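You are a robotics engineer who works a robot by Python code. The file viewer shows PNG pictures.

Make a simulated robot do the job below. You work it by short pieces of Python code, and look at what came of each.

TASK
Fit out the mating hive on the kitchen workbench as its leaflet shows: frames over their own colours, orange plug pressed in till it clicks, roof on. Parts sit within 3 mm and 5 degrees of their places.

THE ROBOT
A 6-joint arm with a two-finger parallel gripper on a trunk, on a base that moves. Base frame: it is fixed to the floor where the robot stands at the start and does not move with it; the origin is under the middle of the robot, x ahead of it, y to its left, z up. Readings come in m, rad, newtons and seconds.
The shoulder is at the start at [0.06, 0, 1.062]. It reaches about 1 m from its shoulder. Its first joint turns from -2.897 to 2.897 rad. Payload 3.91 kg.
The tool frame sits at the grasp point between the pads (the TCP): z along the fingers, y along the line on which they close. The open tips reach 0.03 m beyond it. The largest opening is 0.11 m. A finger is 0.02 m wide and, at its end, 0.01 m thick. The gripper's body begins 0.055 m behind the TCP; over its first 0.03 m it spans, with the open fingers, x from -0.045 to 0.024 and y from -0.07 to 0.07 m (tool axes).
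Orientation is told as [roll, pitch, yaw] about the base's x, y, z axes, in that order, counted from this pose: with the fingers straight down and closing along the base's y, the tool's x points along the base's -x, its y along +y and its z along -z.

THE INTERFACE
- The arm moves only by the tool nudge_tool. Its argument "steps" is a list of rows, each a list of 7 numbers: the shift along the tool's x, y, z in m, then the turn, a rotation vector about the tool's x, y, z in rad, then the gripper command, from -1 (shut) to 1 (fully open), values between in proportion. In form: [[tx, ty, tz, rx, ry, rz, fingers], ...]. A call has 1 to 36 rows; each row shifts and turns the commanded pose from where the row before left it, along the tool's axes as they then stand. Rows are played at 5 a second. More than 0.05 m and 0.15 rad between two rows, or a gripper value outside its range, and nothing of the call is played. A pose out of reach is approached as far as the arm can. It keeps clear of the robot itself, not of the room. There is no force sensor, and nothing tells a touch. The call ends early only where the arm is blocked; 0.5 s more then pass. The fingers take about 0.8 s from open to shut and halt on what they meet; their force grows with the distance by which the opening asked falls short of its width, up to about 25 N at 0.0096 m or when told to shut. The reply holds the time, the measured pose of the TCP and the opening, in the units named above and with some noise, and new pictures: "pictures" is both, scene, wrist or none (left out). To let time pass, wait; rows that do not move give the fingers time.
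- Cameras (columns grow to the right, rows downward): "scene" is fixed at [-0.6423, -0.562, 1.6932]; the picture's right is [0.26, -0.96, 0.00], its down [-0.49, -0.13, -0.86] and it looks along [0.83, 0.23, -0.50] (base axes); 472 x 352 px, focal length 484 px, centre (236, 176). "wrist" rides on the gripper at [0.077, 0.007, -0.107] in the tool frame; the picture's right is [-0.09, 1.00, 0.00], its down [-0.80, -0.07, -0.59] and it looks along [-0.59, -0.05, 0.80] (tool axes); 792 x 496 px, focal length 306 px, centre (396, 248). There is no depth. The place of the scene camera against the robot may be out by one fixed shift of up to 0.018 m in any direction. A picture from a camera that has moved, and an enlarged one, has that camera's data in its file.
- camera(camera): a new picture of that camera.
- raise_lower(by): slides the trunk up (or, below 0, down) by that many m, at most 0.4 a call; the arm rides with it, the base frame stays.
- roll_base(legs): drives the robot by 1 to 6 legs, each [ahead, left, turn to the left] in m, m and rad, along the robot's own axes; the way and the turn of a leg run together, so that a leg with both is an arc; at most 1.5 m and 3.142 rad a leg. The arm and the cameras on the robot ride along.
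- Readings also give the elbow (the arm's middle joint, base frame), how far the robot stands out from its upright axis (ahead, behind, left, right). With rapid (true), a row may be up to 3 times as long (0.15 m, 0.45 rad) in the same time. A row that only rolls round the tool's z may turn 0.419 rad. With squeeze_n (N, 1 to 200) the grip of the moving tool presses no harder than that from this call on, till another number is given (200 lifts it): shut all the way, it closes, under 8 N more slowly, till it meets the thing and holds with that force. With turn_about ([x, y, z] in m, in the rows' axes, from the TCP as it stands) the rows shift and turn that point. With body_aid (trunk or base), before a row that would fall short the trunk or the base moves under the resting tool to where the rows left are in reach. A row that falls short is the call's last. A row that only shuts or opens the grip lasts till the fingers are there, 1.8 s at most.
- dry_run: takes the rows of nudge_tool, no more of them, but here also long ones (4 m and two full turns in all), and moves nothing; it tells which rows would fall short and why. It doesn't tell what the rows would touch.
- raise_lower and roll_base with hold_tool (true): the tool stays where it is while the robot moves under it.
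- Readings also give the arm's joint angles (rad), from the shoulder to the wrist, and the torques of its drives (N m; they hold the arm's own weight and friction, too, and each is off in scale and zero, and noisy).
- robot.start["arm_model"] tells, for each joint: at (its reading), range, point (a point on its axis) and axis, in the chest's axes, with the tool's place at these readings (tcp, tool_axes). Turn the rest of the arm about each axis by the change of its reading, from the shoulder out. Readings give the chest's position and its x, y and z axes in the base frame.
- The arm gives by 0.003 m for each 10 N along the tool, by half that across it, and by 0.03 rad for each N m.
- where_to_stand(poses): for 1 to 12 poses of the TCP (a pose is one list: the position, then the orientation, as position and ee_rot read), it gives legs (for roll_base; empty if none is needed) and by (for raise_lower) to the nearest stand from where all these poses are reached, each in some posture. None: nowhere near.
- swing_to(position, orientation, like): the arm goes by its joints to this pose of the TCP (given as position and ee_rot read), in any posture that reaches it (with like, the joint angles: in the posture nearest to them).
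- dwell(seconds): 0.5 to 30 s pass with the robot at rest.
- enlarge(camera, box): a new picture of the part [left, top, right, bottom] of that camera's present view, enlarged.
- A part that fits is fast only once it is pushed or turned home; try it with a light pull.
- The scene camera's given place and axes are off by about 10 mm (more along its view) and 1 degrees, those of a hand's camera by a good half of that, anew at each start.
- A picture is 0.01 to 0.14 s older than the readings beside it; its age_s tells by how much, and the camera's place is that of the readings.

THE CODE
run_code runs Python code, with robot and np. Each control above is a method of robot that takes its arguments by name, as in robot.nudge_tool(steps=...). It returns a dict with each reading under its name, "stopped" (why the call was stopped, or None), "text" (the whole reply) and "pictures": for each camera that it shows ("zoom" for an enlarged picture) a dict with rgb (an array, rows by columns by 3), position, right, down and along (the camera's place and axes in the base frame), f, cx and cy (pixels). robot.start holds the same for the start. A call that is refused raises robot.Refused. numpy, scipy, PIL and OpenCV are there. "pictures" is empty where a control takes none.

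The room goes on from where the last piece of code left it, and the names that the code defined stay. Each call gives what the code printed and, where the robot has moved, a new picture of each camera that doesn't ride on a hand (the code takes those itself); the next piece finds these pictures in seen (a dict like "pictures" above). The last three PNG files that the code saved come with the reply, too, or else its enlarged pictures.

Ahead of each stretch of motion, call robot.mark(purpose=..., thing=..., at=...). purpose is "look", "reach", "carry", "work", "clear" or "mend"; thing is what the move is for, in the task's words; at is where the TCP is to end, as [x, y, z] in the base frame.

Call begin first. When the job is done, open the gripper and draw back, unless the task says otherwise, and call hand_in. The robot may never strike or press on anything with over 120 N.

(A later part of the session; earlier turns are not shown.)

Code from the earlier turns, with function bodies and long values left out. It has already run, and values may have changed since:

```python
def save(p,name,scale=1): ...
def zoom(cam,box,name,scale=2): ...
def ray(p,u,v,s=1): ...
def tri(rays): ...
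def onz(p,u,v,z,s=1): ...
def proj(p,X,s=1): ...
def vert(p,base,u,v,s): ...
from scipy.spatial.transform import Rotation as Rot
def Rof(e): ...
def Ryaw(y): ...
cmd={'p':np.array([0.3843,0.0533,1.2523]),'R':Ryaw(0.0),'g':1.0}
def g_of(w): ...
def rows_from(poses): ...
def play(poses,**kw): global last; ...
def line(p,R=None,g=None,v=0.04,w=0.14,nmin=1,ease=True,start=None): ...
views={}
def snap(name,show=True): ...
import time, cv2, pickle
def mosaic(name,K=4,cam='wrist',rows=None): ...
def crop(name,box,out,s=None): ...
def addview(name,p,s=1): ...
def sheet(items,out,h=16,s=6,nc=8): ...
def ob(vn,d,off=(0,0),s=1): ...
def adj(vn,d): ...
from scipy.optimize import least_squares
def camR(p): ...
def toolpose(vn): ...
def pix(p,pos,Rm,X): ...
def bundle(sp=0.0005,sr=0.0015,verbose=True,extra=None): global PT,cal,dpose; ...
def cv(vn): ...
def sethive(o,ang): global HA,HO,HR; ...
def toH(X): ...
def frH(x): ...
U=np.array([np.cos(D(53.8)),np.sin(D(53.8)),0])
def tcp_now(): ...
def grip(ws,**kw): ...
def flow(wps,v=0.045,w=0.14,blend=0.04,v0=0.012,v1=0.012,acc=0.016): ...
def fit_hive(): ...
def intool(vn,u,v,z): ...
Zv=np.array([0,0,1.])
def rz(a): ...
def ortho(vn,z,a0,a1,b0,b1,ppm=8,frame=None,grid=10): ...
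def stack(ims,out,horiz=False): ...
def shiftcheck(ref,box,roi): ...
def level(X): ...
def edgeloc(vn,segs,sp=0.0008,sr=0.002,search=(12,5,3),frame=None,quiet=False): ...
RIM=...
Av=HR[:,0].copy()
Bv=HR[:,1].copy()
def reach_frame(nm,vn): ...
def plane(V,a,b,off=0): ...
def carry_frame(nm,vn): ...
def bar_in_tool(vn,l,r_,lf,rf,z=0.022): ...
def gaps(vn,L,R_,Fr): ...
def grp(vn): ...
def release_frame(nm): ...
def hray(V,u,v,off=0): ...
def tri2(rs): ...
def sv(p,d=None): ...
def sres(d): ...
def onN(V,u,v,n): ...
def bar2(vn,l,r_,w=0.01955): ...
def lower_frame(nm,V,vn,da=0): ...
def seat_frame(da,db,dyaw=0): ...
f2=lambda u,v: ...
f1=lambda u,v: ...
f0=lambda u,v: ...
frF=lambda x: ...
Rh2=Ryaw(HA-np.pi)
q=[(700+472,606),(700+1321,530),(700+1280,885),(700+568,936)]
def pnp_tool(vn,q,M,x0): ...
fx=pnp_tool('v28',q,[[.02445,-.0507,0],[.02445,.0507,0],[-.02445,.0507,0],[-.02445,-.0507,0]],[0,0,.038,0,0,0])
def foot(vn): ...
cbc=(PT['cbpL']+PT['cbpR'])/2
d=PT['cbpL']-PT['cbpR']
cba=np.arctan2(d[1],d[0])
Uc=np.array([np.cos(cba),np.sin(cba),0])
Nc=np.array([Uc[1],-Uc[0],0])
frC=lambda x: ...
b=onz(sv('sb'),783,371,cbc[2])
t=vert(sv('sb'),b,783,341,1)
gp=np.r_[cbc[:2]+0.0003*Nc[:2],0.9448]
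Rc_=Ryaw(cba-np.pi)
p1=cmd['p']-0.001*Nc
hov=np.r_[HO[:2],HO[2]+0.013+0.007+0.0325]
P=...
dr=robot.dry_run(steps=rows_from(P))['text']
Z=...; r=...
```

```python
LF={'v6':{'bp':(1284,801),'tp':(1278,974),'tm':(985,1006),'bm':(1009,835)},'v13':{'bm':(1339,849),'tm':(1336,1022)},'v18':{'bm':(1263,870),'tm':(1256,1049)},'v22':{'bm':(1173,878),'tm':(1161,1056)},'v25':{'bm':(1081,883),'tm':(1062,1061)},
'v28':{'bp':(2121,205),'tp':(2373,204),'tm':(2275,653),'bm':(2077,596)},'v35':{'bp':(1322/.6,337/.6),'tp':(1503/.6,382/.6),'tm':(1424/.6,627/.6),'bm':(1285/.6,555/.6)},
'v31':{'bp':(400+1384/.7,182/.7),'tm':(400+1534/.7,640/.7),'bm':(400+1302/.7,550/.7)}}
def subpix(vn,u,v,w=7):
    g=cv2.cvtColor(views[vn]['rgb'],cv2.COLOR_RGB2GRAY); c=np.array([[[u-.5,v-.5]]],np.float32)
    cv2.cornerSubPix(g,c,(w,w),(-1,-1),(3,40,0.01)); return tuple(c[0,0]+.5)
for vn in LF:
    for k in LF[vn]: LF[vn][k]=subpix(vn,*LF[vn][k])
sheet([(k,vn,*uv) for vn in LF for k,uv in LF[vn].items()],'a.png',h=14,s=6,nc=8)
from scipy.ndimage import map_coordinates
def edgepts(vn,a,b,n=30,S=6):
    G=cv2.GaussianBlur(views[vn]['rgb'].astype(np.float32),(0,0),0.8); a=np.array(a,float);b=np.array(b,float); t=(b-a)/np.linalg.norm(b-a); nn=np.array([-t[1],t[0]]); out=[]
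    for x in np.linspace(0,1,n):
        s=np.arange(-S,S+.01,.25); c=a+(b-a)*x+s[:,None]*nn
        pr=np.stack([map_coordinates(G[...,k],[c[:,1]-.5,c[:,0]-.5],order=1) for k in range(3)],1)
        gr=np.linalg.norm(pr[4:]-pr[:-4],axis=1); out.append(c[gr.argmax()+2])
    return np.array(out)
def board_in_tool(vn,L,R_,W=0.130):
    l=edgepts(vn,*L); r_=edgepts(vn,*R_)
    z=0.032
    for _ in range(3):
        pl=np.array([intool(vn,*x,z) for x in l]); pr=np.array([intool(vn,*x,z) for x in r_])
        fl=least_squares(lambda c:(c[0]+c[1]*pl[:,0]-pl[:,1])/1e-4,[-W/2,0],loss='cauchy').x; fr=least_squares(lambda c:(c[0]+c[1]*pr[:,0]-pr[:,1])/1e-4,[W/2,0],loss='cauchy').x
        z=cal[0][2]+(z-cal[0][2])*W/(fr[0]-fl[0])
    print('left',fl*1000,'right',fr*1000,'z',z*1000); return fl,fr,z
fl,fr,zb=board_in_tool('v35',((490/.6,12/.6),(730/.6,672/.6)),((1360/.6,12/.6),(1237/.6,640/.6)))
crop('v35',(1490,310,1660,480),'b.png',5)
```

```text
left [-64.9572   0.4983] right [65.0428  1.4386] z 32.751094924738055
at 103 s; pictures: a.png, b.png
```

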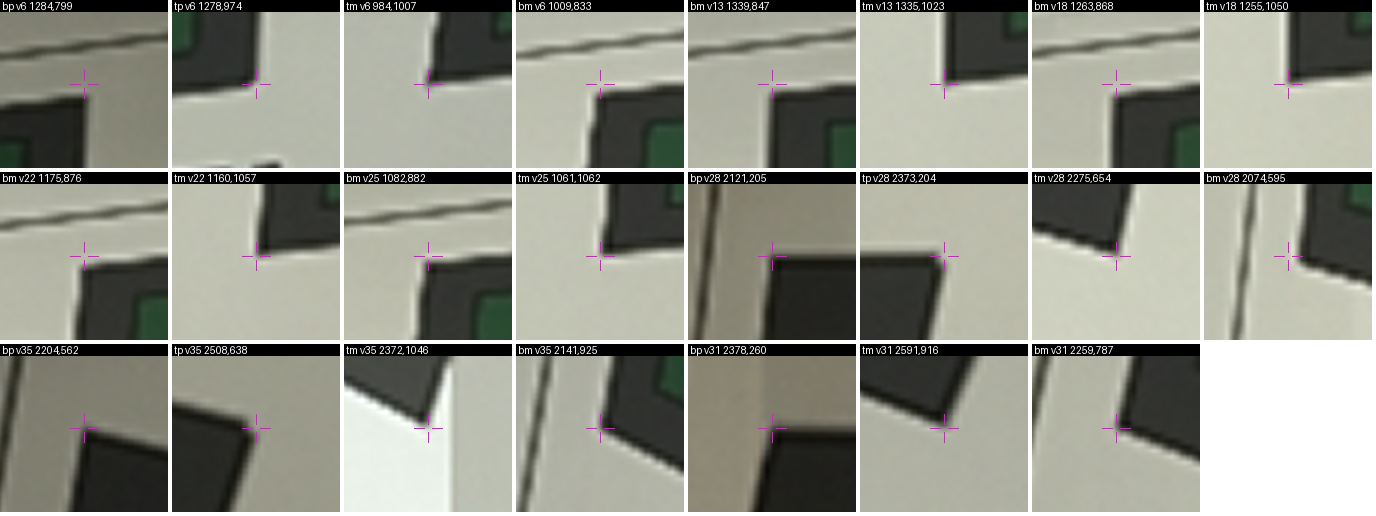

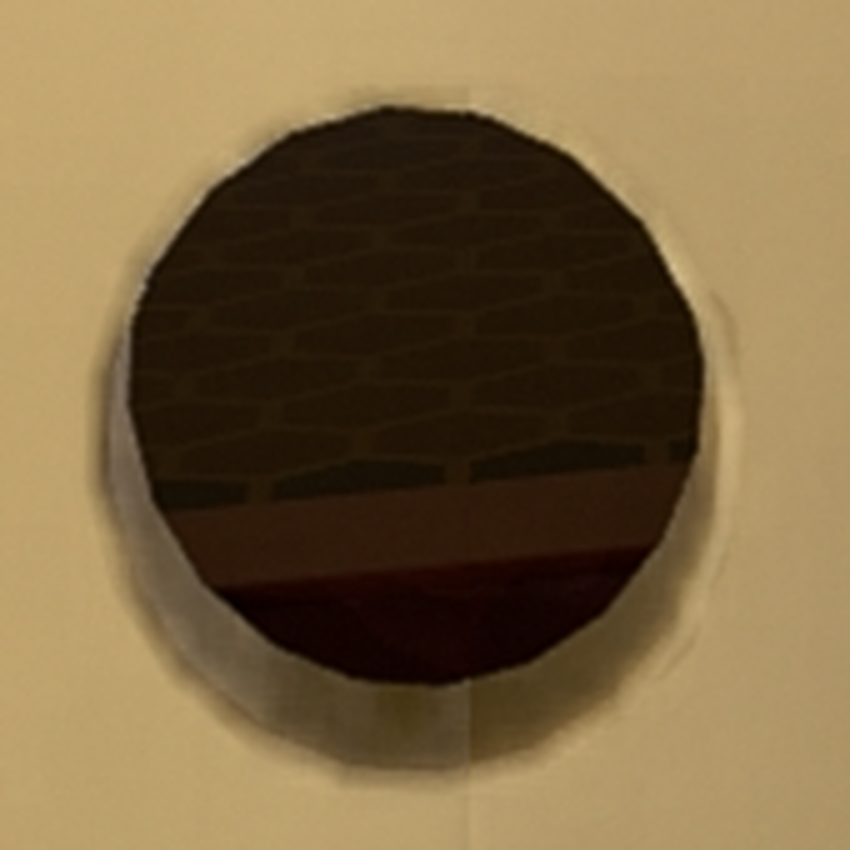

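```python
for vn,k,d in [('v6','bp',(0,1.7)),('v6','bm',(-.7,1.5)),('v13','bm',(0,1.2)),('v18','bm',(-.3,1.7)),('v22','bm',(-.5,1.3)),('v25','bm',(-.5,1)),('v28','bm',(2,1))]: LF[vn][k]=tuple(np.array(LF[vn][k])+d)
# lock v28 and v31 to the hive by the rim's edges and the block ends
def lock(vn,segs,**kw): return edgeloc(vn,segs,**kw)
for vn in ('v18','v22','v25'): dpose[vn]=np.zeros(6); edgeloc(vn,RIM)
SEG2=[([-40,-65,0],[15,-65,0]),([-40,65,0],[5,65,0]),([-40,-61,0],[15,-61,0]),([-40,61,0],[5,61,0])]
dpose['v28']=np.r_[0.0005*Av+0.0013*Bv,0,0,0]
LP={}
for k in ('bp','tp','tm','bm'):
    LP[k],rr=tri([ray(cv(vn),*LF[vn][k]) for vn in LF if k in LF[vn] and vn not in('v35','v31')]); print(k,toH(LP[k])*1000,rr*1000)
def locate(vn,pts,sp=0.001,sr=0.0015):
    def res(d):
        dpose[vn]=d; V=cv(vn); return np.r_[np.concatenate([(proj(V,LP[k])-uv)/1.0 for k,uv in pts.items()]),d[:3]/sp,d[3:]/sr]
    s=least_squares(res,np.zeros(6),x_scale=0.001); dpose[vn]=s.x; V=cv(vn); print('dpose',np.round(s.x*1000,1),'res',np.round(s.fun[:-6],1),'tcp',toH(V['tp'])*1000,'rot',Rot.from_matrix(V['tR']@Rh2.T).as_rotvec()*1000); return V
V=locate('v35',LF['v35'])
h=intool('v35',1490+415/5,310+438/5,zb); print('hole in tool',h*1000)
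sl=(fl[1]+fr[1])/2; y0=(fl[0]+fr[0])/2
BT={k:np.array([h[0]-0.045+x,y0+sl*(h[0]-0.045+x),zb+0.008]) for k,x in (('L',0.0994),('R',-0.0994))}
for k in BT: print(k,toH(V['tp']+V['tR']@BT[k])*1000)
# fixed camera: board corners against rim corners
Sv=sv('s35')
rim={'FR':((676,754),[-105,-65,0]),'BR':((1274,551),[-105,65,0]),'FL':((162,338),[105,-65,0])}
brd={'FR':(672,698),'BR':(1277,496),'FL':(161,279)}
for k in rim:
    e=np.array(rim[k][0])-proj(Sv,frH(np.array(rim[k][1])/1000))
    sx=1 if k=='FL' else -1; sy=1 if k=='BR' else -1
    Xb=V['tp']+V['tR']@np.array([h[0]-0.045+0.105*sx,y0+0.065*sy,zb+0.008])
    print(k,'rim resid',e,'board pred',proj(Sv,Xb)+e,'seen',brd[k],'z',toH(Xb)[2]*1000,'implied',toH(onz(Sv,*(np.array(brd[k])-e),Xb[2]))*1000)
```

```text
edges 251 inl 224 med 0.49 dpose [-0.1 -0.8  0.   0.1  0.6 -0.4] tcp [ -6.6045   0.415  135.2021] rot [ 1.4731 -1.0526 -2.2395]
edges 250 inl 228 med 0.28 dpose [ 0.6 -0.2  0.7  2.7  0.3  0.3] tcp [ 27.4427   1.0506 136.3059] rot [ 2.7298  4.1325 -3.4818]
edges 249 inl 227 med 0.26 dpose [-0.4  0.6 -0.4  1.4  0.3 -0.7] tcp [ 60.8401   0.3294 136.9571] rot [ 3.8831  0.9558 -0.185 ]
bp [ -33.4911  141.2045 -132.9292] [0.1678 0.1678]
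tp [-32.1054 175.5508 -73.7301] [0.1675 0.1675]
tm [-136.3059  180.499   -74.558 ] [0.3363 0.1625 0.1401 0.2646 0.3086 0.2067]
bm [-137.7324  146.2163 -134.5681] [0.4299 0.1874 0.1713 0.2607 0.401  0.2681]
dpose [ 0.1 -1.  -1.5  1.  -0.4 -0.4] res [ 0.2  1.   0.3  0.5 -0.4 -0.8 -0.  -1.2] tcp [-0.4528  1.1195 51.4528] rot [3.688  4.7275 0.8889]
hole in tool [44.6259  0.0746 32.7511]
L [98.5701  0.9258 10.6946]
R [-100.23      0.91     10.7098]
FR rim resid [2.5914 2.2041] board pred [678.8167 700.7555] seen (672, 698) z 11.09928068115229 implied [-104.2732  -64.4794   11.0993]
BR rim resid [-3.5502  1.6502] board pred [1278.9411  502.9422] seen (1277, 496) z 10.319880008141658 implied [-103.2016   67.2533   10.3199]
FL rim resid [2.1335 6.1019] board pred [161.695  288.7752] seen (161, 279) z 11.08448720923616 implied [108.2534 -62.3344  11.0845]
at 103 s; pictures: none, as the robot has not moved
```

```python
addview('s33b',dict(views['s33']),1.5)
sheet([('holeR','s35',965,546),('holeL','s35',458,172),('pinR','s33b',963,610),('pinL','s33b',461,233),('FRrim','s35',676,754),('FRb','s35',672,698),('FRt','s35',672,657),('BRrim','s35',1274,551),('BRb','s35',1277,496),('BRt','s35',1275,462),('FLrim','s35',162,338),('FLt','s35',161,245)],'a.png',h=32,s=6,nc=4)
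```

```text
at 103 s; pictures: a.png
```

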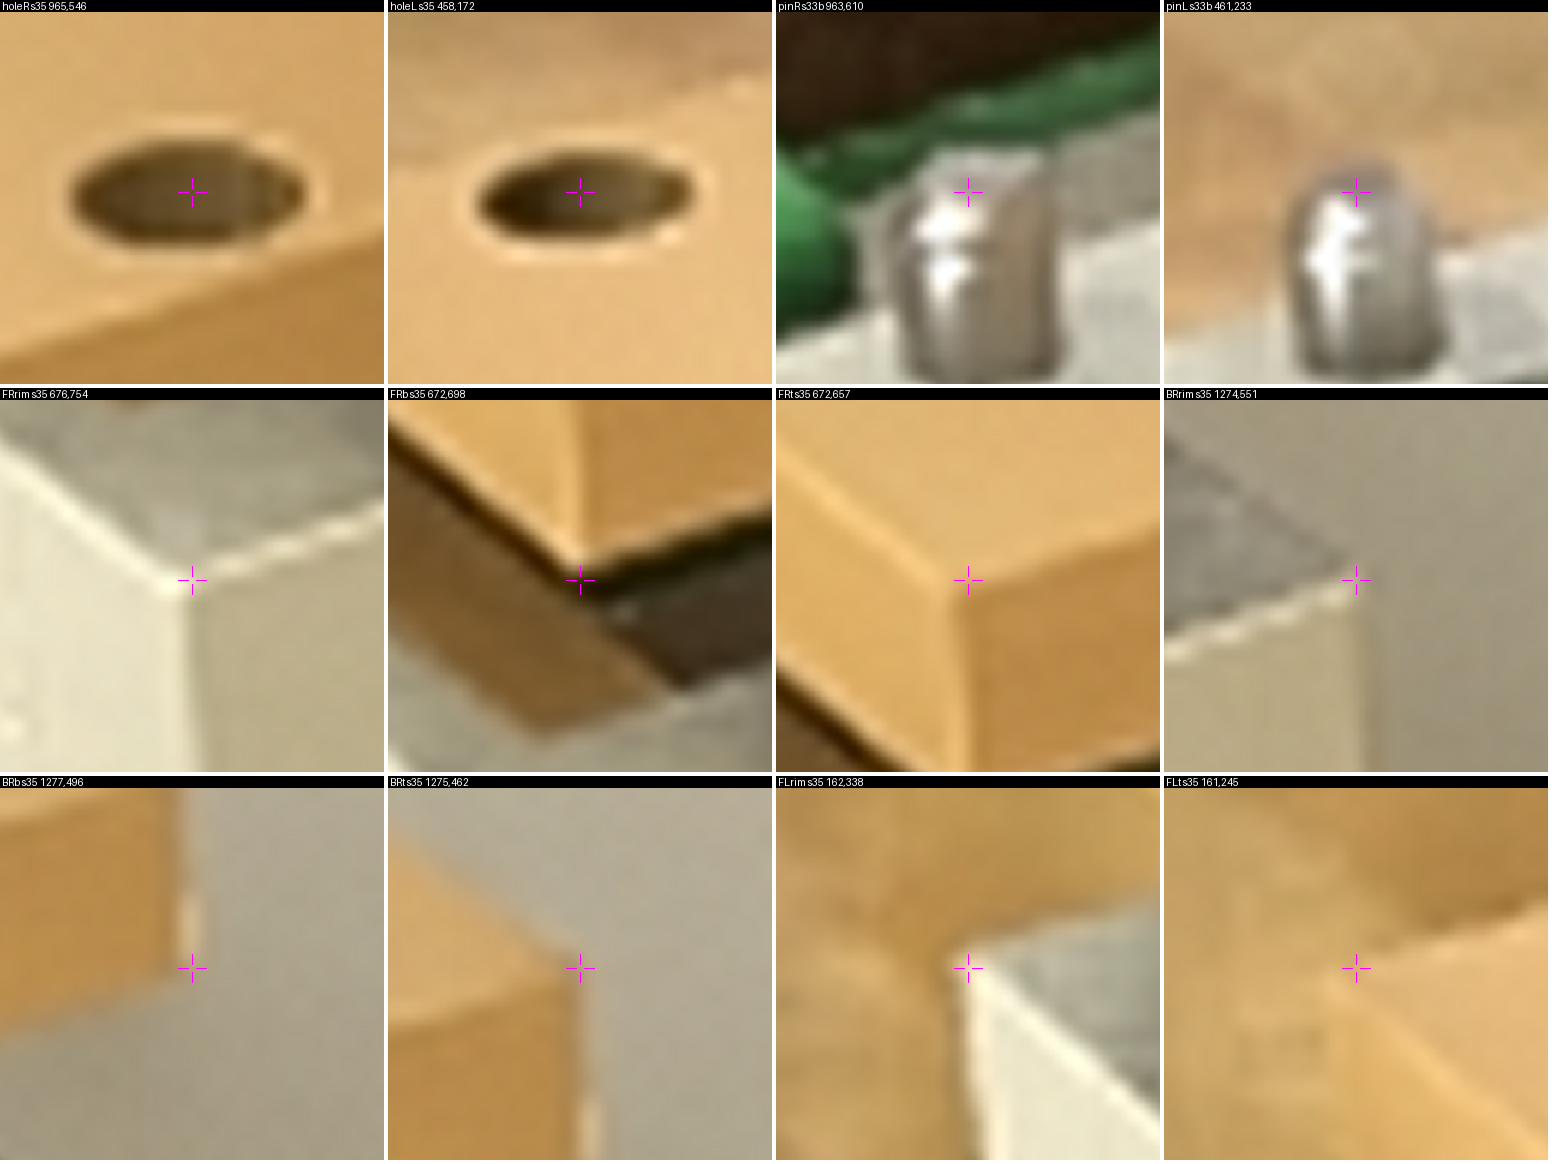

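```python
pairs=[((963.3,607),[-99.45,0,6.2],(964.4,546.5),(-99.4,0)),((460.7,230.5),[99.45,0,6.2],(458.7,172.5),(99.4,0)),((675,754),[-105,-65,0],(670.5,658),(-105,-65)),((1275,550),[-105,65,0],(1275,461),(-105,65)),((160,336),[105,-65,0],(156,246),(105,-65))]
def joint(vn,sn,pairs):
    Sv=sv(sn)
    def bp(V,x,y,t): return V['tp']+V['tR']@(np.array([h[0]-0.045,y0,zb])+Rot.from_rotvec([t[0],t[1],0]).as_matrix()@np.array([x/1000,y/1000+sl*x/1000,0]))
    def res(d):
        dpose[vn]=d[:6]; V=cv(vn); o=[(proj(V,LP[k])-uv)/1.2 for k,uv in LF[vn].items()]
        for a,Xa,b,(x,y) in pairs: o.append(((proj(Sv,bp(V,x,y,d[6:]))-proj(Sv,frH(np.array(Xa)/1000)))-(np.array(b)-a))/1.5)
        return np.r_[np.concatenate(o),d[:3]/0.001,d[3:6]/0.002,d[6:]/0.004]
    s=least_squares(res,np.zeros(8),x_scale=0.001); res(s.x); V=cv(vn); print(np.round(s.x*1000,1),np.round(s.fun,1))
    out=[toH(bp(V,x,0,s.x[6:]))*1000 for x in(99.4,-99.4)]; print('holes (top face)',out,'tcp',toH(V['tp'])*1000); return out
out=joint('v35','s35',pairs)
V=cv('v35'); print('red bar edge',[toH(onz(V,1490+u/5,310+v/5,HO[2]-0.0005))*1000 for u,v in [(430,592)]])
```

```text
[ 0.2 -0.6 -1.   1.4 -0.3 -1.3  0.5  0.3] [ 0.3  1.2 -0.2  0.6 -0.1 -1.1  0.4 -1.2 -0.5 -1.1  0.8 -0.3  0.5  0.5  0.6  0.7 -1.3  0.5  0.2 -0.6 -1.   0.7 -0.1 -0.6  0.1  0.1]
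holes (top face) [array([98.9639,  0.8512, 19.2969]), array([-99.8361,   0.6633,  19.2249])] tcp [-0.0648  0.922  52.0116]
red bar edge [array([37.2841,  0.2045, -0.5   ])]
at 103 s; pictures: none, as the robot has not moved
```

```python
p1=cmd['p']+0.0003*Av-0.0007*Bv-0.002*Zv; R_=cmd['R'].copy()
r=play([(p1,R_,-1)]+[(p1-z*Zv,R_,-1) for z in (0.003,0.006,0.0082,0.0095)])
Z=zoom('scene',[125,125,205,195],'b.png',3); addview('s36',Z,3)
```

```text
t 104.5 n 5 pos [0.524, -0.0391, 1.0736] rot [-0.006, -0.002, -2.244] w 0.0135 err mm [ 0.2 -0.5 -0.7] mrad [2.2 5.9 1.5] stopped None
   q [-0.056, 0.469, 0.0, 1.508, 0.002, 1.168, 2.299] tau [0.55, -15.69, 0.0, -7.79, -0.91, 0.02, -0.06] chest [0.0011, 0.0009, 1.0622]
at 105 s; pictures: scene, b.png
```

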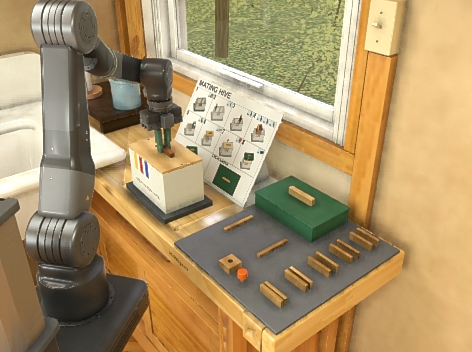

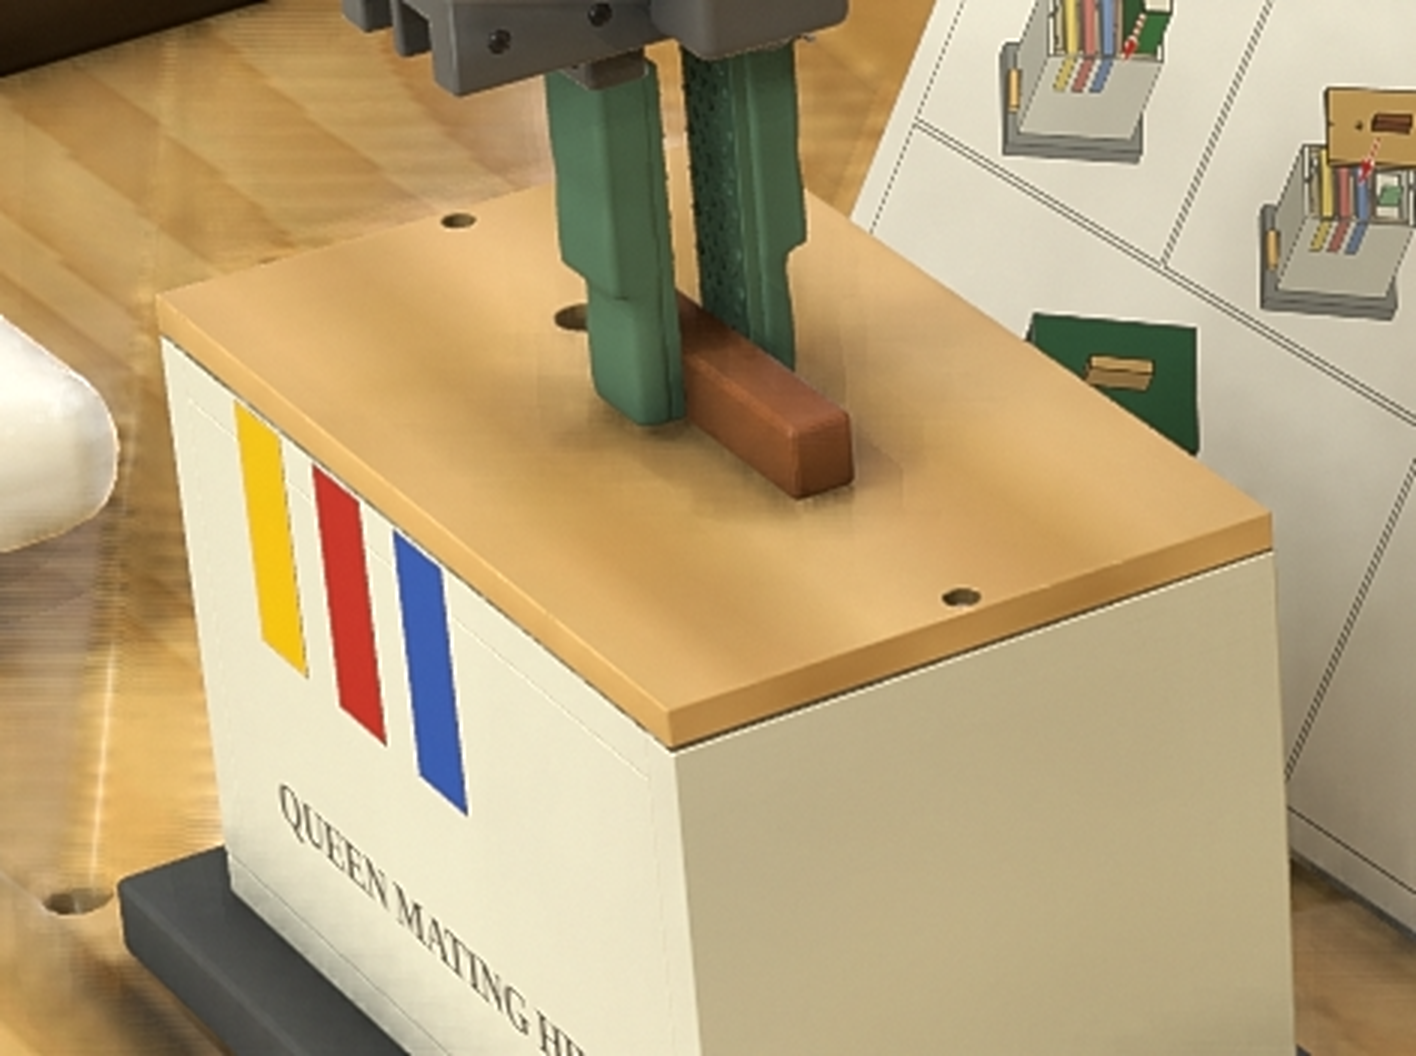

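```python
robot.mark(purpose='clear',thing='cover board (leaflet step 6)',at=[float(cmd['p'][0]),float(cmd['p'][1]),1.11])
p1=cmd['p']-0.0006*Zv
r=play([(p1,cmd['R'],-1),(p1,cmd['R'],g_of(0.026))])
Z=zoom('scene',[125,125,205,195],'b.png',2); addview('s37',Z,2)
m=mosaic('v37')
Z=zoom('scene',[225,255,265,290],'c.png',2); addview('s37p',Z,2)
# plug: fit a cylinder to the orange outline in several views
def orange(vn,box):
    im=views[vn]['rgb'][box[1]:box[3],box[0]:box[2]].astype(float); mk=((im[...,0]>110)&(im[...,0]>1.65*im[...,1])&(im[...,2]<0.4*im[...,0])).astype(np.uint8)
    c=max(cv2.findContours(mk,cv2.RETR_EXTERNAL,cv2.CHAIN_APPROX_NONE)[0],key=cv2.contourArea)[:,0,:]+.5+box[:2]; return c
OC={'v1':orange('v1',(640,590,790,720)),'v2':orange('v2',(1380,660,1510,790)),'v27':orange('v27',(580,510,820,710)),'s37p':orange('s37p',(200,150,700,650))}
th=np.linspace(0,2*np.pi,90,endpoint=False); dirs=np.c_[np.cos(th[::3]),np.sin(th[::3])]
def cyl(x,bv=0.001):
    cx,cy,zt,zb_,rr=x; ring=lambda r_,z: np.c_[cx+r_*np.cos(th),cy+r_*np.sin(th),np.full(90,z)]
    return np.r_[ring(rr-bv,zt),ring(rr,zt-bv),ring(rr,zb_+bv/2),ring(rr-bv/2,zb_)]
def pres(x):
    o=[]
    for vn,c in OC.items():
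        V=cv(vn) if vn[0]=='v' else sv(vn); dist=np.linalg.norm(V['position']-np.r_[x[:3]])
        o.append(((proj(V,cyl(x))@dirs.T).max(0)-(c@dirs.T).max(0)-0.5)/V['f']*dist*1000*(1 if vn[0]=='v' else 0.5))
    return np.concatenate(o)
s=least_squares(pres,[0.198,-0.358,0.934,0.917,0.012],x_scale=0.001,loss='soft_l1'); PL=s.x; print(PL,np.abs(s.fun).reshape(4,-1).mean(1))
Sv=sv('s37p'); print(proj(Sv,[[PL[0],PL[1],z] for z in (0.896,0.9,PL[3],PL[2])]),Sv['f'])
```

```text
t 105.5 n 2 pos [0.5245, -0.0402, 1.0723] rot [-0.006, -0.002, -2.244] w 0.0261 err mm [ 0.7 -1.6 -1.4] mrad [2.2 5.9 1.5] stopped None
   q [-0.054, 0.473, 0.0, 1.508, 0.002, 1.168, 2.297] tau [0.28, -15.66, -0.05, -7.13, -0.84, 0.05, -0.03] chest [0.001, 0.0009, 1.0622]
[ 0.2021 -0.3578  0.9268  0.9117  0.0116] [0.8972 0.3366 0.4715 0.2326]
[[423.2967 529.8214]
 [423.5857 504.2076]
 [424.4402 428.4672]
 [425.5498 330.1296]] 9726.4
at 106 s; pictures: scene, b.png, c.png
```

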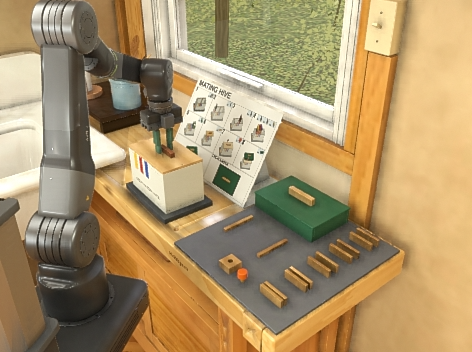

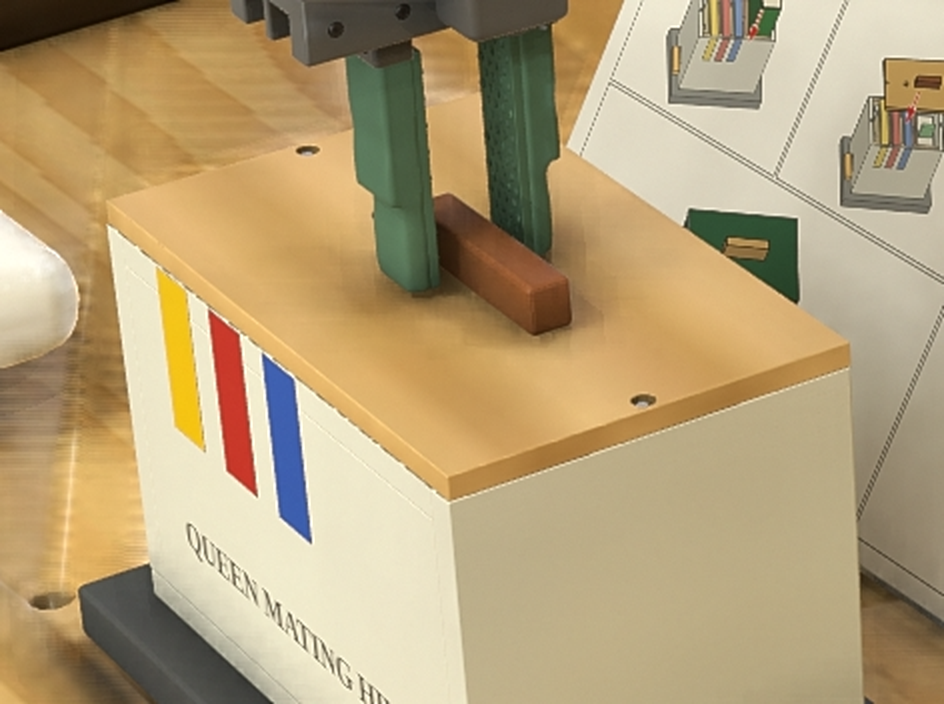

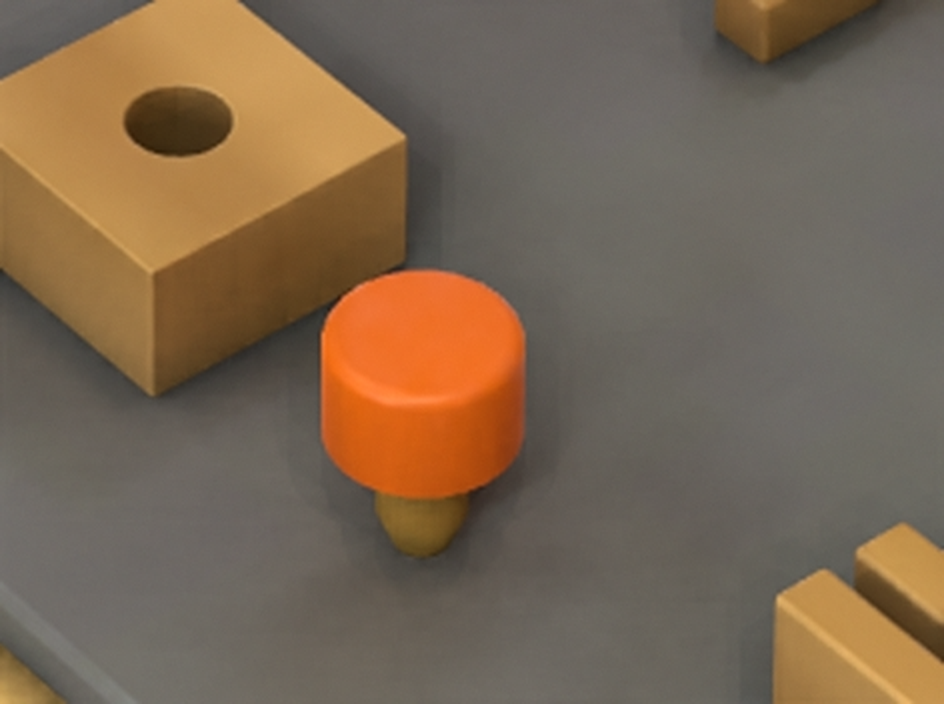

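```python
gp=np.array([PL[0],PL[1],0.9458])
robot.mark(purpose='reach',thing='orange plug',at=[float(x) for x in gp])
P=flow([(np.r_[cmd['p'][:2],1.12],None,None),(np.r_[gp[:2],1.035],Rh2,g_of(0.042)),(gp,None,None)],blend=0.03,v0=0.010,v1=0.005,acc=0.012)
print(np.array([toH(p) for p,_,_ in P[:7]])*1000); dr=robot.dry_run(steps=rows_from(P))['text']; print(dr)
if 'every row' in dr:
    r=play(P); Z=zoom('wrist',[320,120,480,260],'a.png',1.5); addview('v38',Z,1.5)
    c=orange('v38',(0,0,1188,744))
    def plug_in_tool(vn,c,z0=0.019,free=False):
        def f(x):
            Q=cyl([x[0],x[1],x[2]+0.0151,x[2],PL[4]])
            return ((pix(views[vn],cal[0],cal[1],Q)@dirs.T).max(0)-(c@dirs.T).max(0)-0.5)
        s=least_squares(f,[0,0,z0],x_scale=0.001,loss='soft_l1'); print('plug top in tool',s.x*1000,np.abs(s.fun).mean()); return s.x
    pt=plug_in_tool('v38',c)
```

```text
[[   0.3      -0.7      49.867 ]
 [  -0.5614   -0.7993   70.62  ]
 [ -27.2929   -3.8797   81.4309]
 [ -68.8928   -8.6735   73.5981]
 [-110.4891  -13.4669   65.7457]
 [-152.0855  -18.2603   57.8933]
 [-193.6819  -23.0537   50.0409]]
every row is in reach
t 109.4 n 17 pos [0.2013, -0.3596, 0.9441] rot [-0.004, -0.002, -2.246] w 0.0416 err mm [-0.8 -1.8 -1.7] mrad [ 0.9  4.4 -0.5] stopped None
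   q [1.021, 0.548, 0.0, 1.88, -0.007, 0.716, 1.229] tau [0.12, -14.92, -0.03, -4.38, -0.63, 0.14, 0.01] chest [0.0012, -0.0008, 1.0629]
plug top in tool [-12.0858  -1.2875  38.5066] 5.424675352189935
at 109 s; pictures: scene, a.png
```

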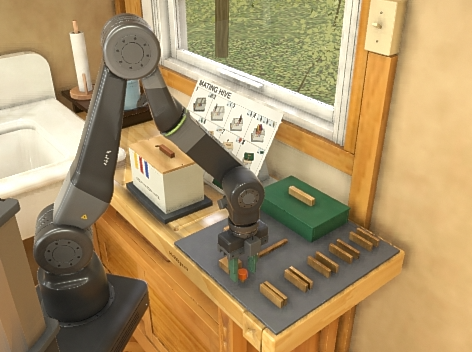

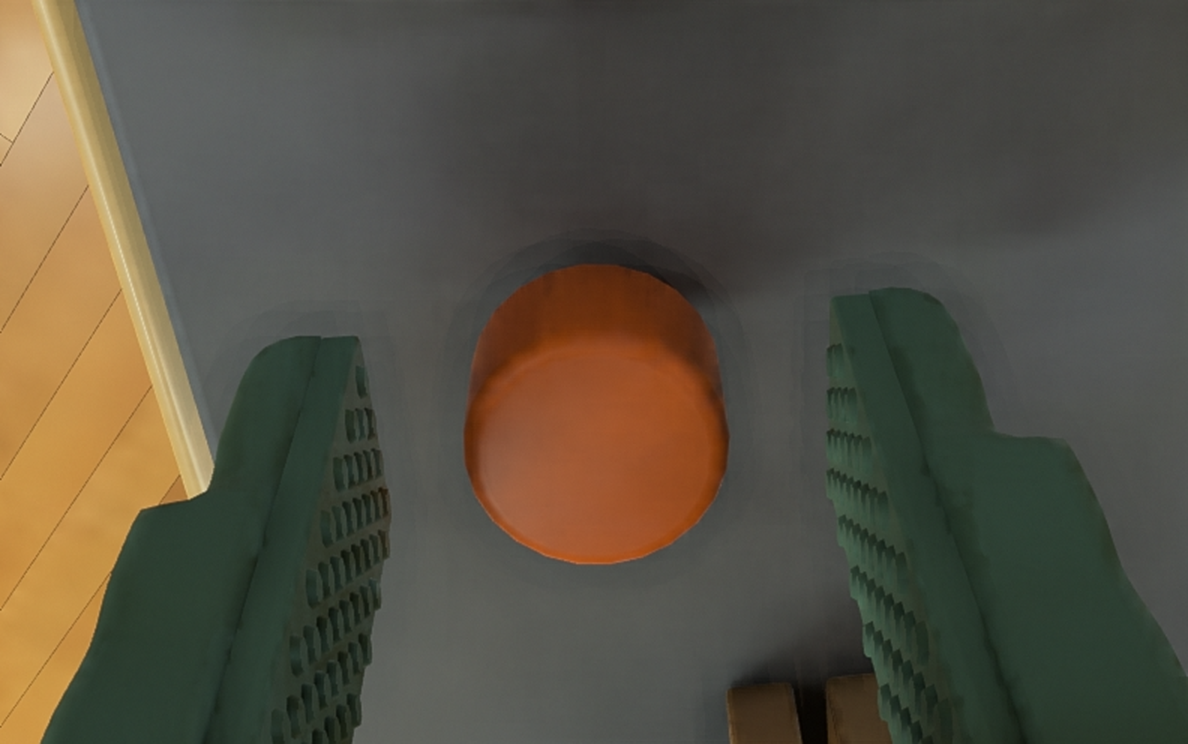

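```python
def orange(vn,box):
    im=views[vn]['rgb'][box[1]:box[3],box[0]:box[2]].astype(float); mk=((im[...,0]>50)&(im[...,0]>1.45*im[...,1])&(im[...,2]<0.6*im[...,0])).astype(np.uint8)
    c=max(cv2.findContours(mk,cv2.RETR_EXTERNAL,cv2.CHAIN_APPROX_NONE)[0],key=cv2.contourArea)[:,0,:]+.5+box[:2]; return c
c=orange('v38',(420,220,780,600)); print(c.min(0),c.max(0))
for rr in (0.0116,0.012):
    PL[4]=rr; pt=plug_in_tool('v38',c)
```

```text
[464.5 263.5] [728.5 564.5]
plug top in tool [ 2.6449 -0.3435 16.9957] 0.5838480723100566
plug top in tool [ 0.6275 -0.4549 20.7971] 0.8002533130489795
at 109 s; pictures: none, as the robot has not moved
```

```python
r=grip([0.032,0.025,0.018,0.0])
Z=zoom('wrist',[320,120,480,260],'a.png',1.5); addview('v39',Z,1.5)
Z=zoom('scene',[220,240,270,290],'b.png',2); addview('s39',Z,2)
print(r['gripper_width'])
```

```text
t 111.2 n 4 pos [0.2009, -0.36, 0.9439] rot [-0.003, -0.002, -2.244] w 0.0223 err mm [-1.2 -2.2 -1.9] mrad [0.3 3.6 1.5] stopped None
   q [1.025, 0.548, 0.0, 1.88, -0.005, 0.714, 1.225] tau [0.77, -14.16, -0.09, -3.52, -0.47, 0.27, -0.06] chest [0.0012, -0.0008, 1.0629]
0.0223
at 111 s; pictures: scene, a.png, b.png
```

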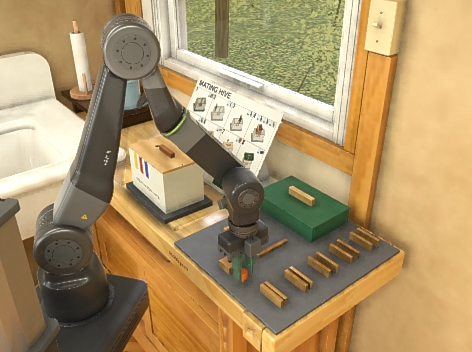

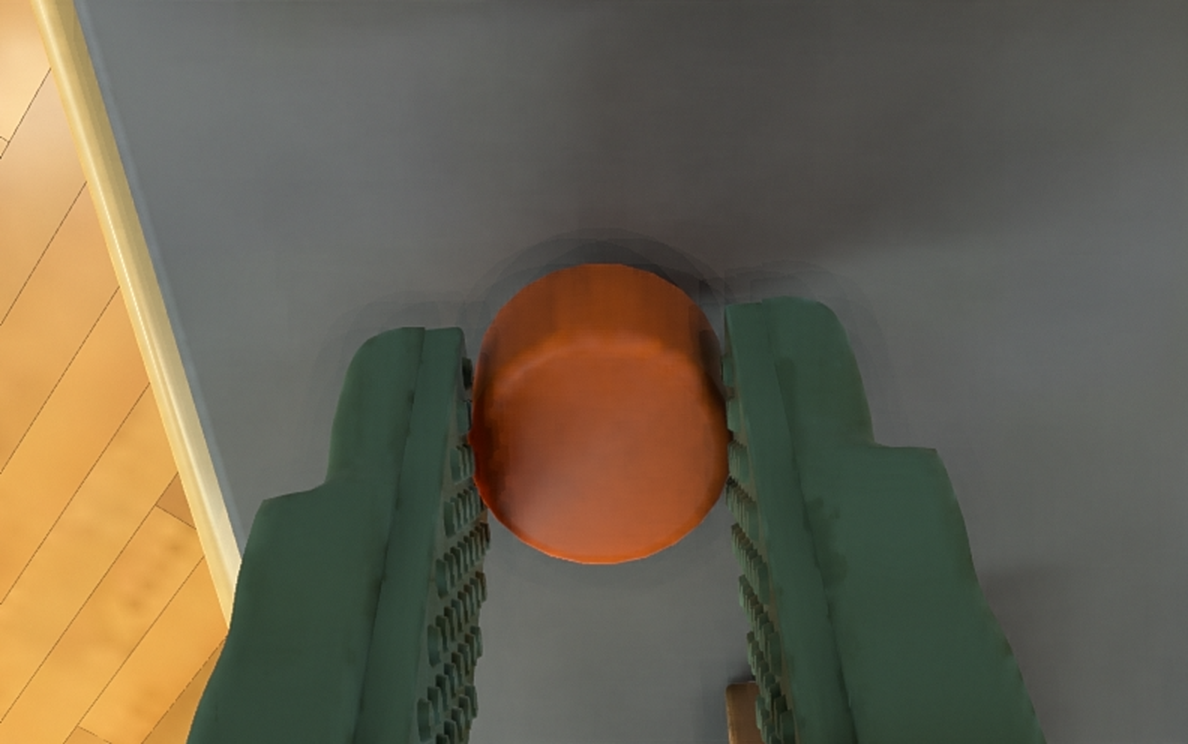

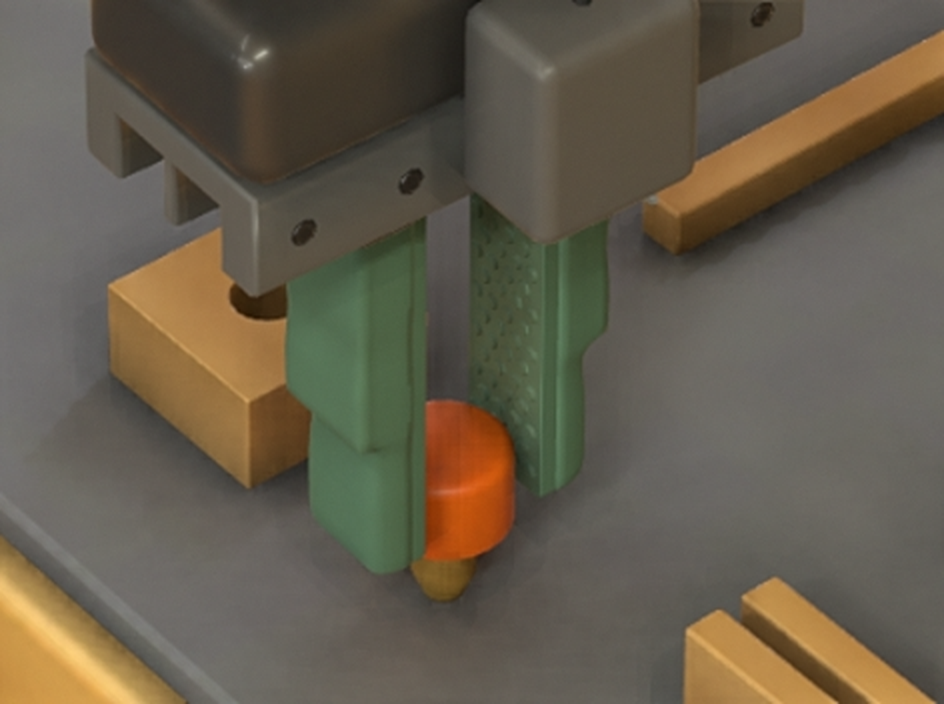

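```python
tgt=frH([0.0450-0.0022,0,0]); hov=np.r_[tgt[:2],1.1045]
robot.mark(purpose='carry',thing='orange plug',at=[float(tgt[0]),float(tgt[1]),1.075])
P=flow([(np.r_[cmd['p'][:2],1.04],None,None),(np.r_[(cmd['p']*0.6+tgt*0.4)[:2],1.135],None,None),(np.r_[tgt[:2],1.135],None,None),(hov,None,None)],blend=0.05,v0=0.008,v1=0.005,acc=0.013)
print(np.array([toH(p) for p,_,_ in P[-11:]])*1000); dr=robot.dry_run(steps=rows_from(P))['text']; print(dr)
if 'every row' in dr:
    r=play(P); Z=zoom('wrist',[320,100,480,240],'a.png',1.5); addview('v40',Z,1.5)
    Z=zoom('scene',[135,115,185,170],'b.png',2.5); addview('s40',Z,2.5)
```

```text
[[-280.8219  -34.5361   87.3517]
 [-240.0182  -30.1817   98.5743]
 [-197.8182  -25.6782  101.66  ]
 [-155.4471  -21.1564  101.66  ]
 [-113.076   -16.6347  101.66  ]
 [ -70.705   -12.113   101.66  ]
 [ -28.3339   -7.5912  101.66  ]
 [  13.0739   -3.1723  100.8753]
 [  40.4431   -0.2515   92.326 ]
 [  42.8      -0.       75.8946]
 [  42.8      -0.       71.16  ]]
every row is in reach
t 115.0 n 18 pos [0.5505, -0.0074, 1.1036] rot [-0.005, -0.004, -2.245] w 0.0223 err mm [-0.4 -1.5 -0.9] mrad [-0.   6.4  0.5] stopped None
   q [-0.12, 0.489, 0.0, 1.386, 0.0, 1.271, 2.365] tau [0.74, -17.38, -0.03, -7.28, -0.87, -0.04, -0.08] chest [0.001, -0.0011, 1.0612]
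at 115 s; pictures: scene, a.png, b.png
```

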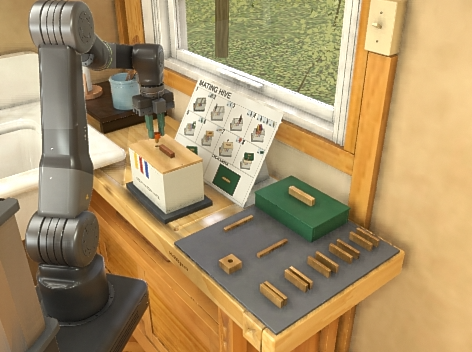

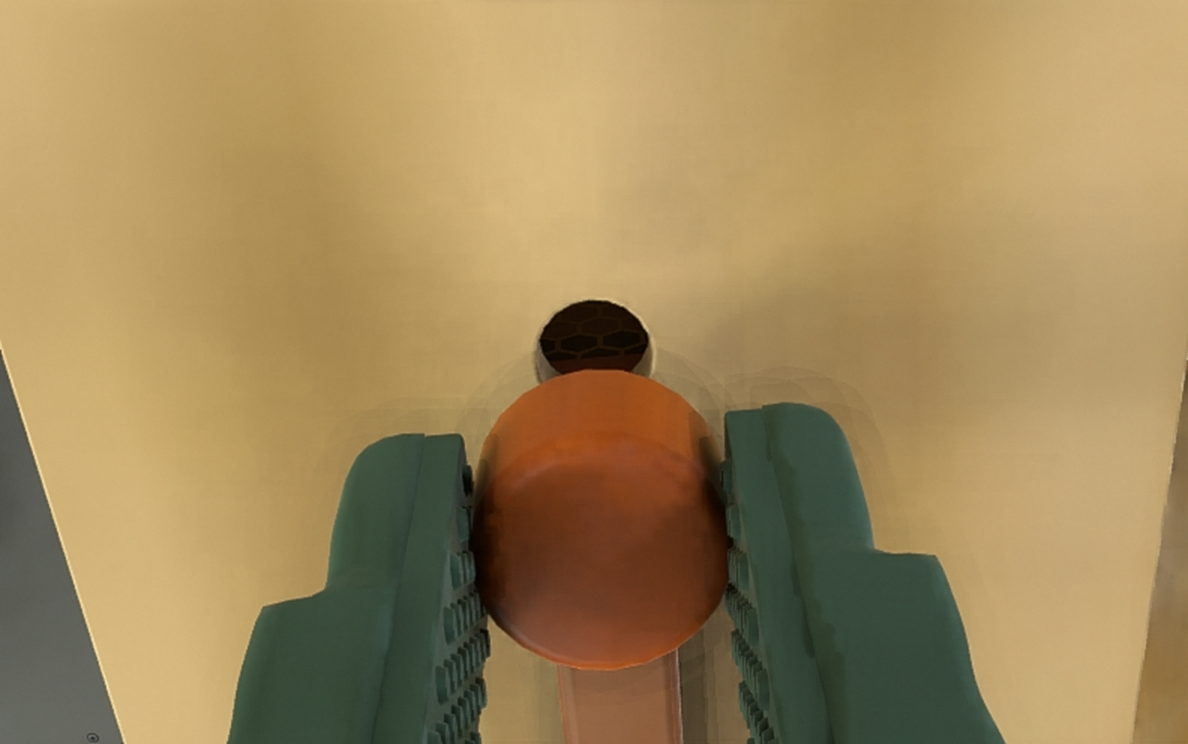

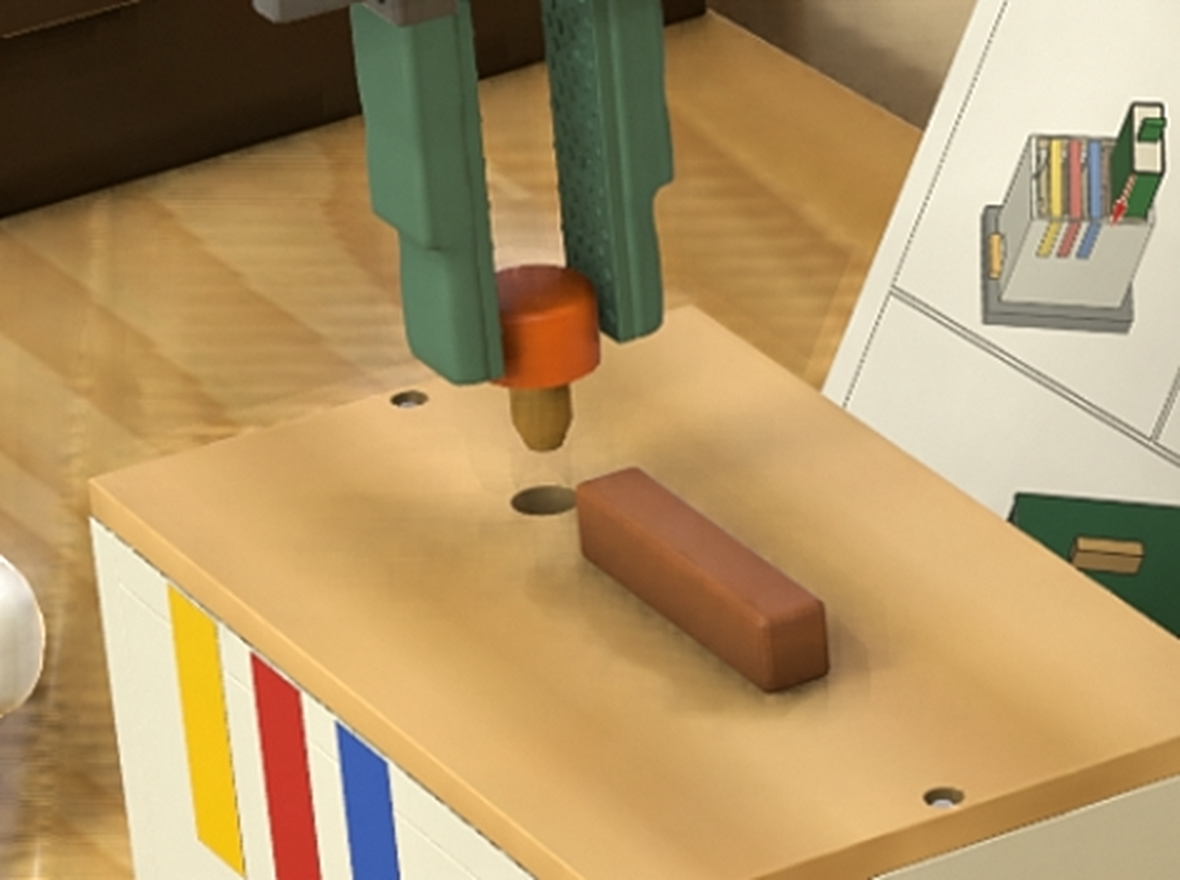

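```python
m=mosaic('v41')
fl2,fr2,zb2=board_in_tool('v40',((5,362),(118,735)),((1186,385),(1136,735)))
near=intool('v40',592,298,zb2); l=intool('v40',535,358,zb2); r_=intool('v40',657,350,zb2); print('hole near',near*1000,'sides',l*1000,r_*1000)
hd=intool('v35',1490+405/5,310+105/5,zb)-h; print('hole radius',hd*1000)
hole=np.array([near[0]-hd[0],(l[1]+r_[1])/2,zb2]); print('hole in tool',hole*1000)
PL[4]=0.0117
c=orange('v40',(470,368,735,672)); pt=plug_in_tool('v40',c)
A=cv('v40'); print('tcp',toH(A['tp'])*1000,Rot.from_matrix(A['tR']@Rh2.T).as_rotvec()*1000)
tip=np.array([pt[0],pt[1],pt[2]+0.032]); print('tip',toH(A['tp']+A['tR']@tip)*1000,'hole',toH(A['tp']+A['tR']@hole)*1000)
Sv=sv('s40'); H0=A['tp']+A['tR']@hole; e=np.array([544,500])-proj(Sv,H0); print('scene: tip pred',proj(Sv,A['tp']+A['tR']@tip)+e,'above hole',proj(Sv,H0+[0,0,0.013])+e, 'seen (542,443)',Sv['f'])
```

```text
left [-65.0071  -2.5402] right [64.9927  1.1442] z 63.779832764209246
hole near [ 8.7136  0.1599 63.7798] sides [ 2.5409 -6.6352 63.7798] [ 2.2813  6.7992 63.7798]
hole radius [6.217  0.3755 0.    ]
hole in tool [ 2.4965  0.082  63.7798]
plug top in tool [ 2.302   0.15   17.6117] 4.769290262586178
tcp [42.8249  0.266  71.3836] [ 0.8764  5.0579 -0.5555]
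tip [45.004   0.1942 21.7661] hole [45.1635  0.0625  7.598 ]
scene: tip pred [538.975  432.0221] above hole [538.439  437.5429] seen (542,443) 7737.0
at 115 s; pictures: 497_zoom.png, 498_zoom.png, 499_zoom.png
```

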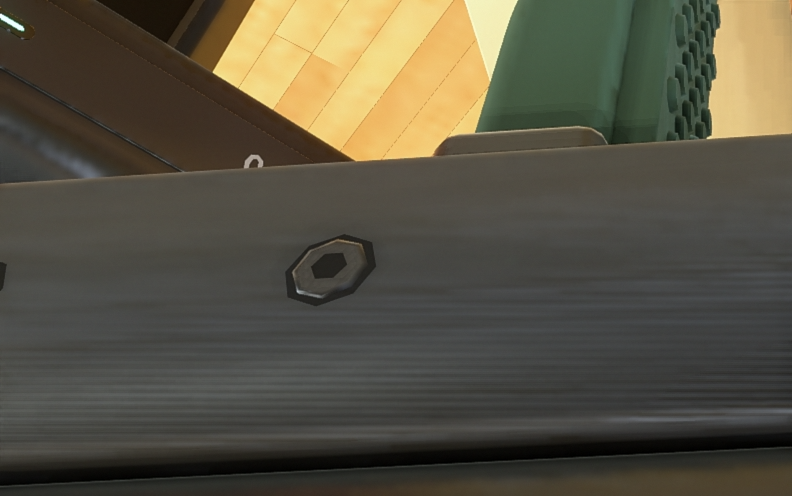

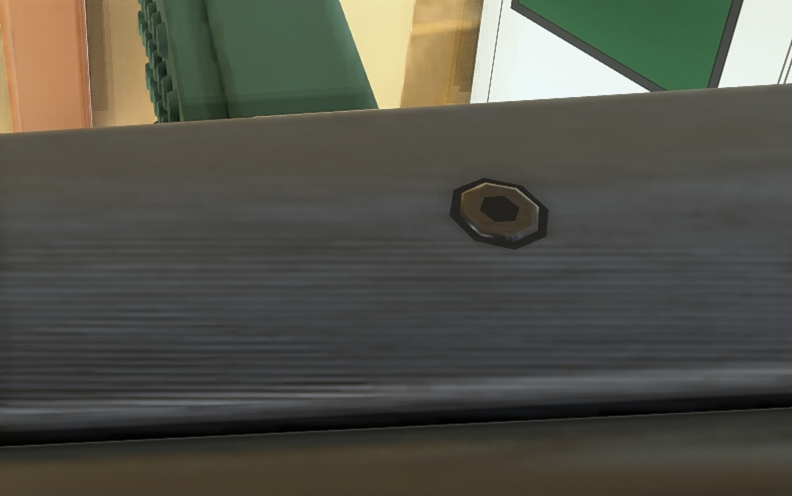

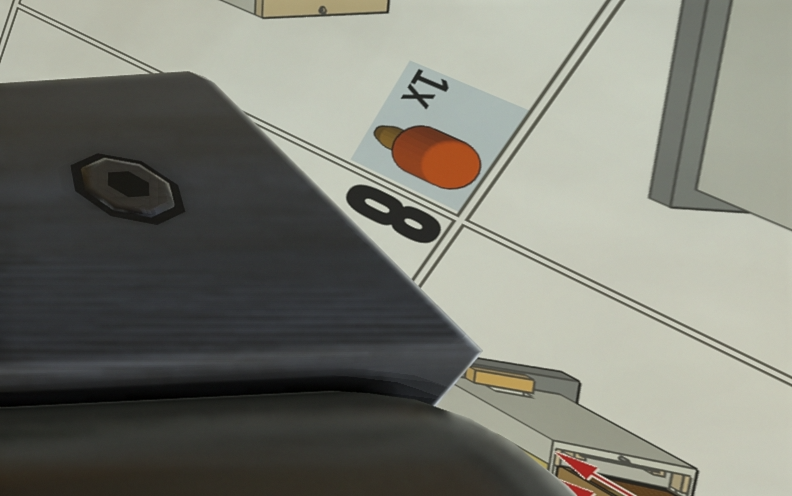

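```python
z_seat=cmd['p'][2]-(zb2-(pt[2]+0.0151)); print(z_seat)
def look_plug(n):
    Z=zoom('wrist',[320,100,480,240],'a.png',1.5); addview('v%d'%n,Z,1.5)
    Z=zoom('scene',[138,128,178,168],'b.png',2.5); addview('s%d'%n,Z,2.5)
    V=cv('v%d'%n); print('tcp by camera reading',toH(V['tp'])*1000)
r=play(flow([(np.r_[cmd['p'][:2],z_seat+0.003],None,None)],v=0.008,v0=0.006,v1=0.003,acc=0.003))
look_plug(42)
```

```text
1.0734319154981526
t 116.3 n 5 pos [0.5512, -0.0065, 1.0797] rot [-0.003, -0.002, -2.244] w 0.0223 err mm [ 0.3 -0.6  3.3] mrad [0.3 3.6 1.5] stopped None
   q [-0.12, 0.517, 0.0, 1.424, 0.0, 1.203, 2.365] tau [0.35, -12.74, 0.11, -4.54, -0.52, -0.05, -0.02] chest [0.0007, 0.0004, 1.0611]
tcp by camera reading [44.192   0.6298 46.0919]
at 116 s; pictures: scene, a.png, b.png
```

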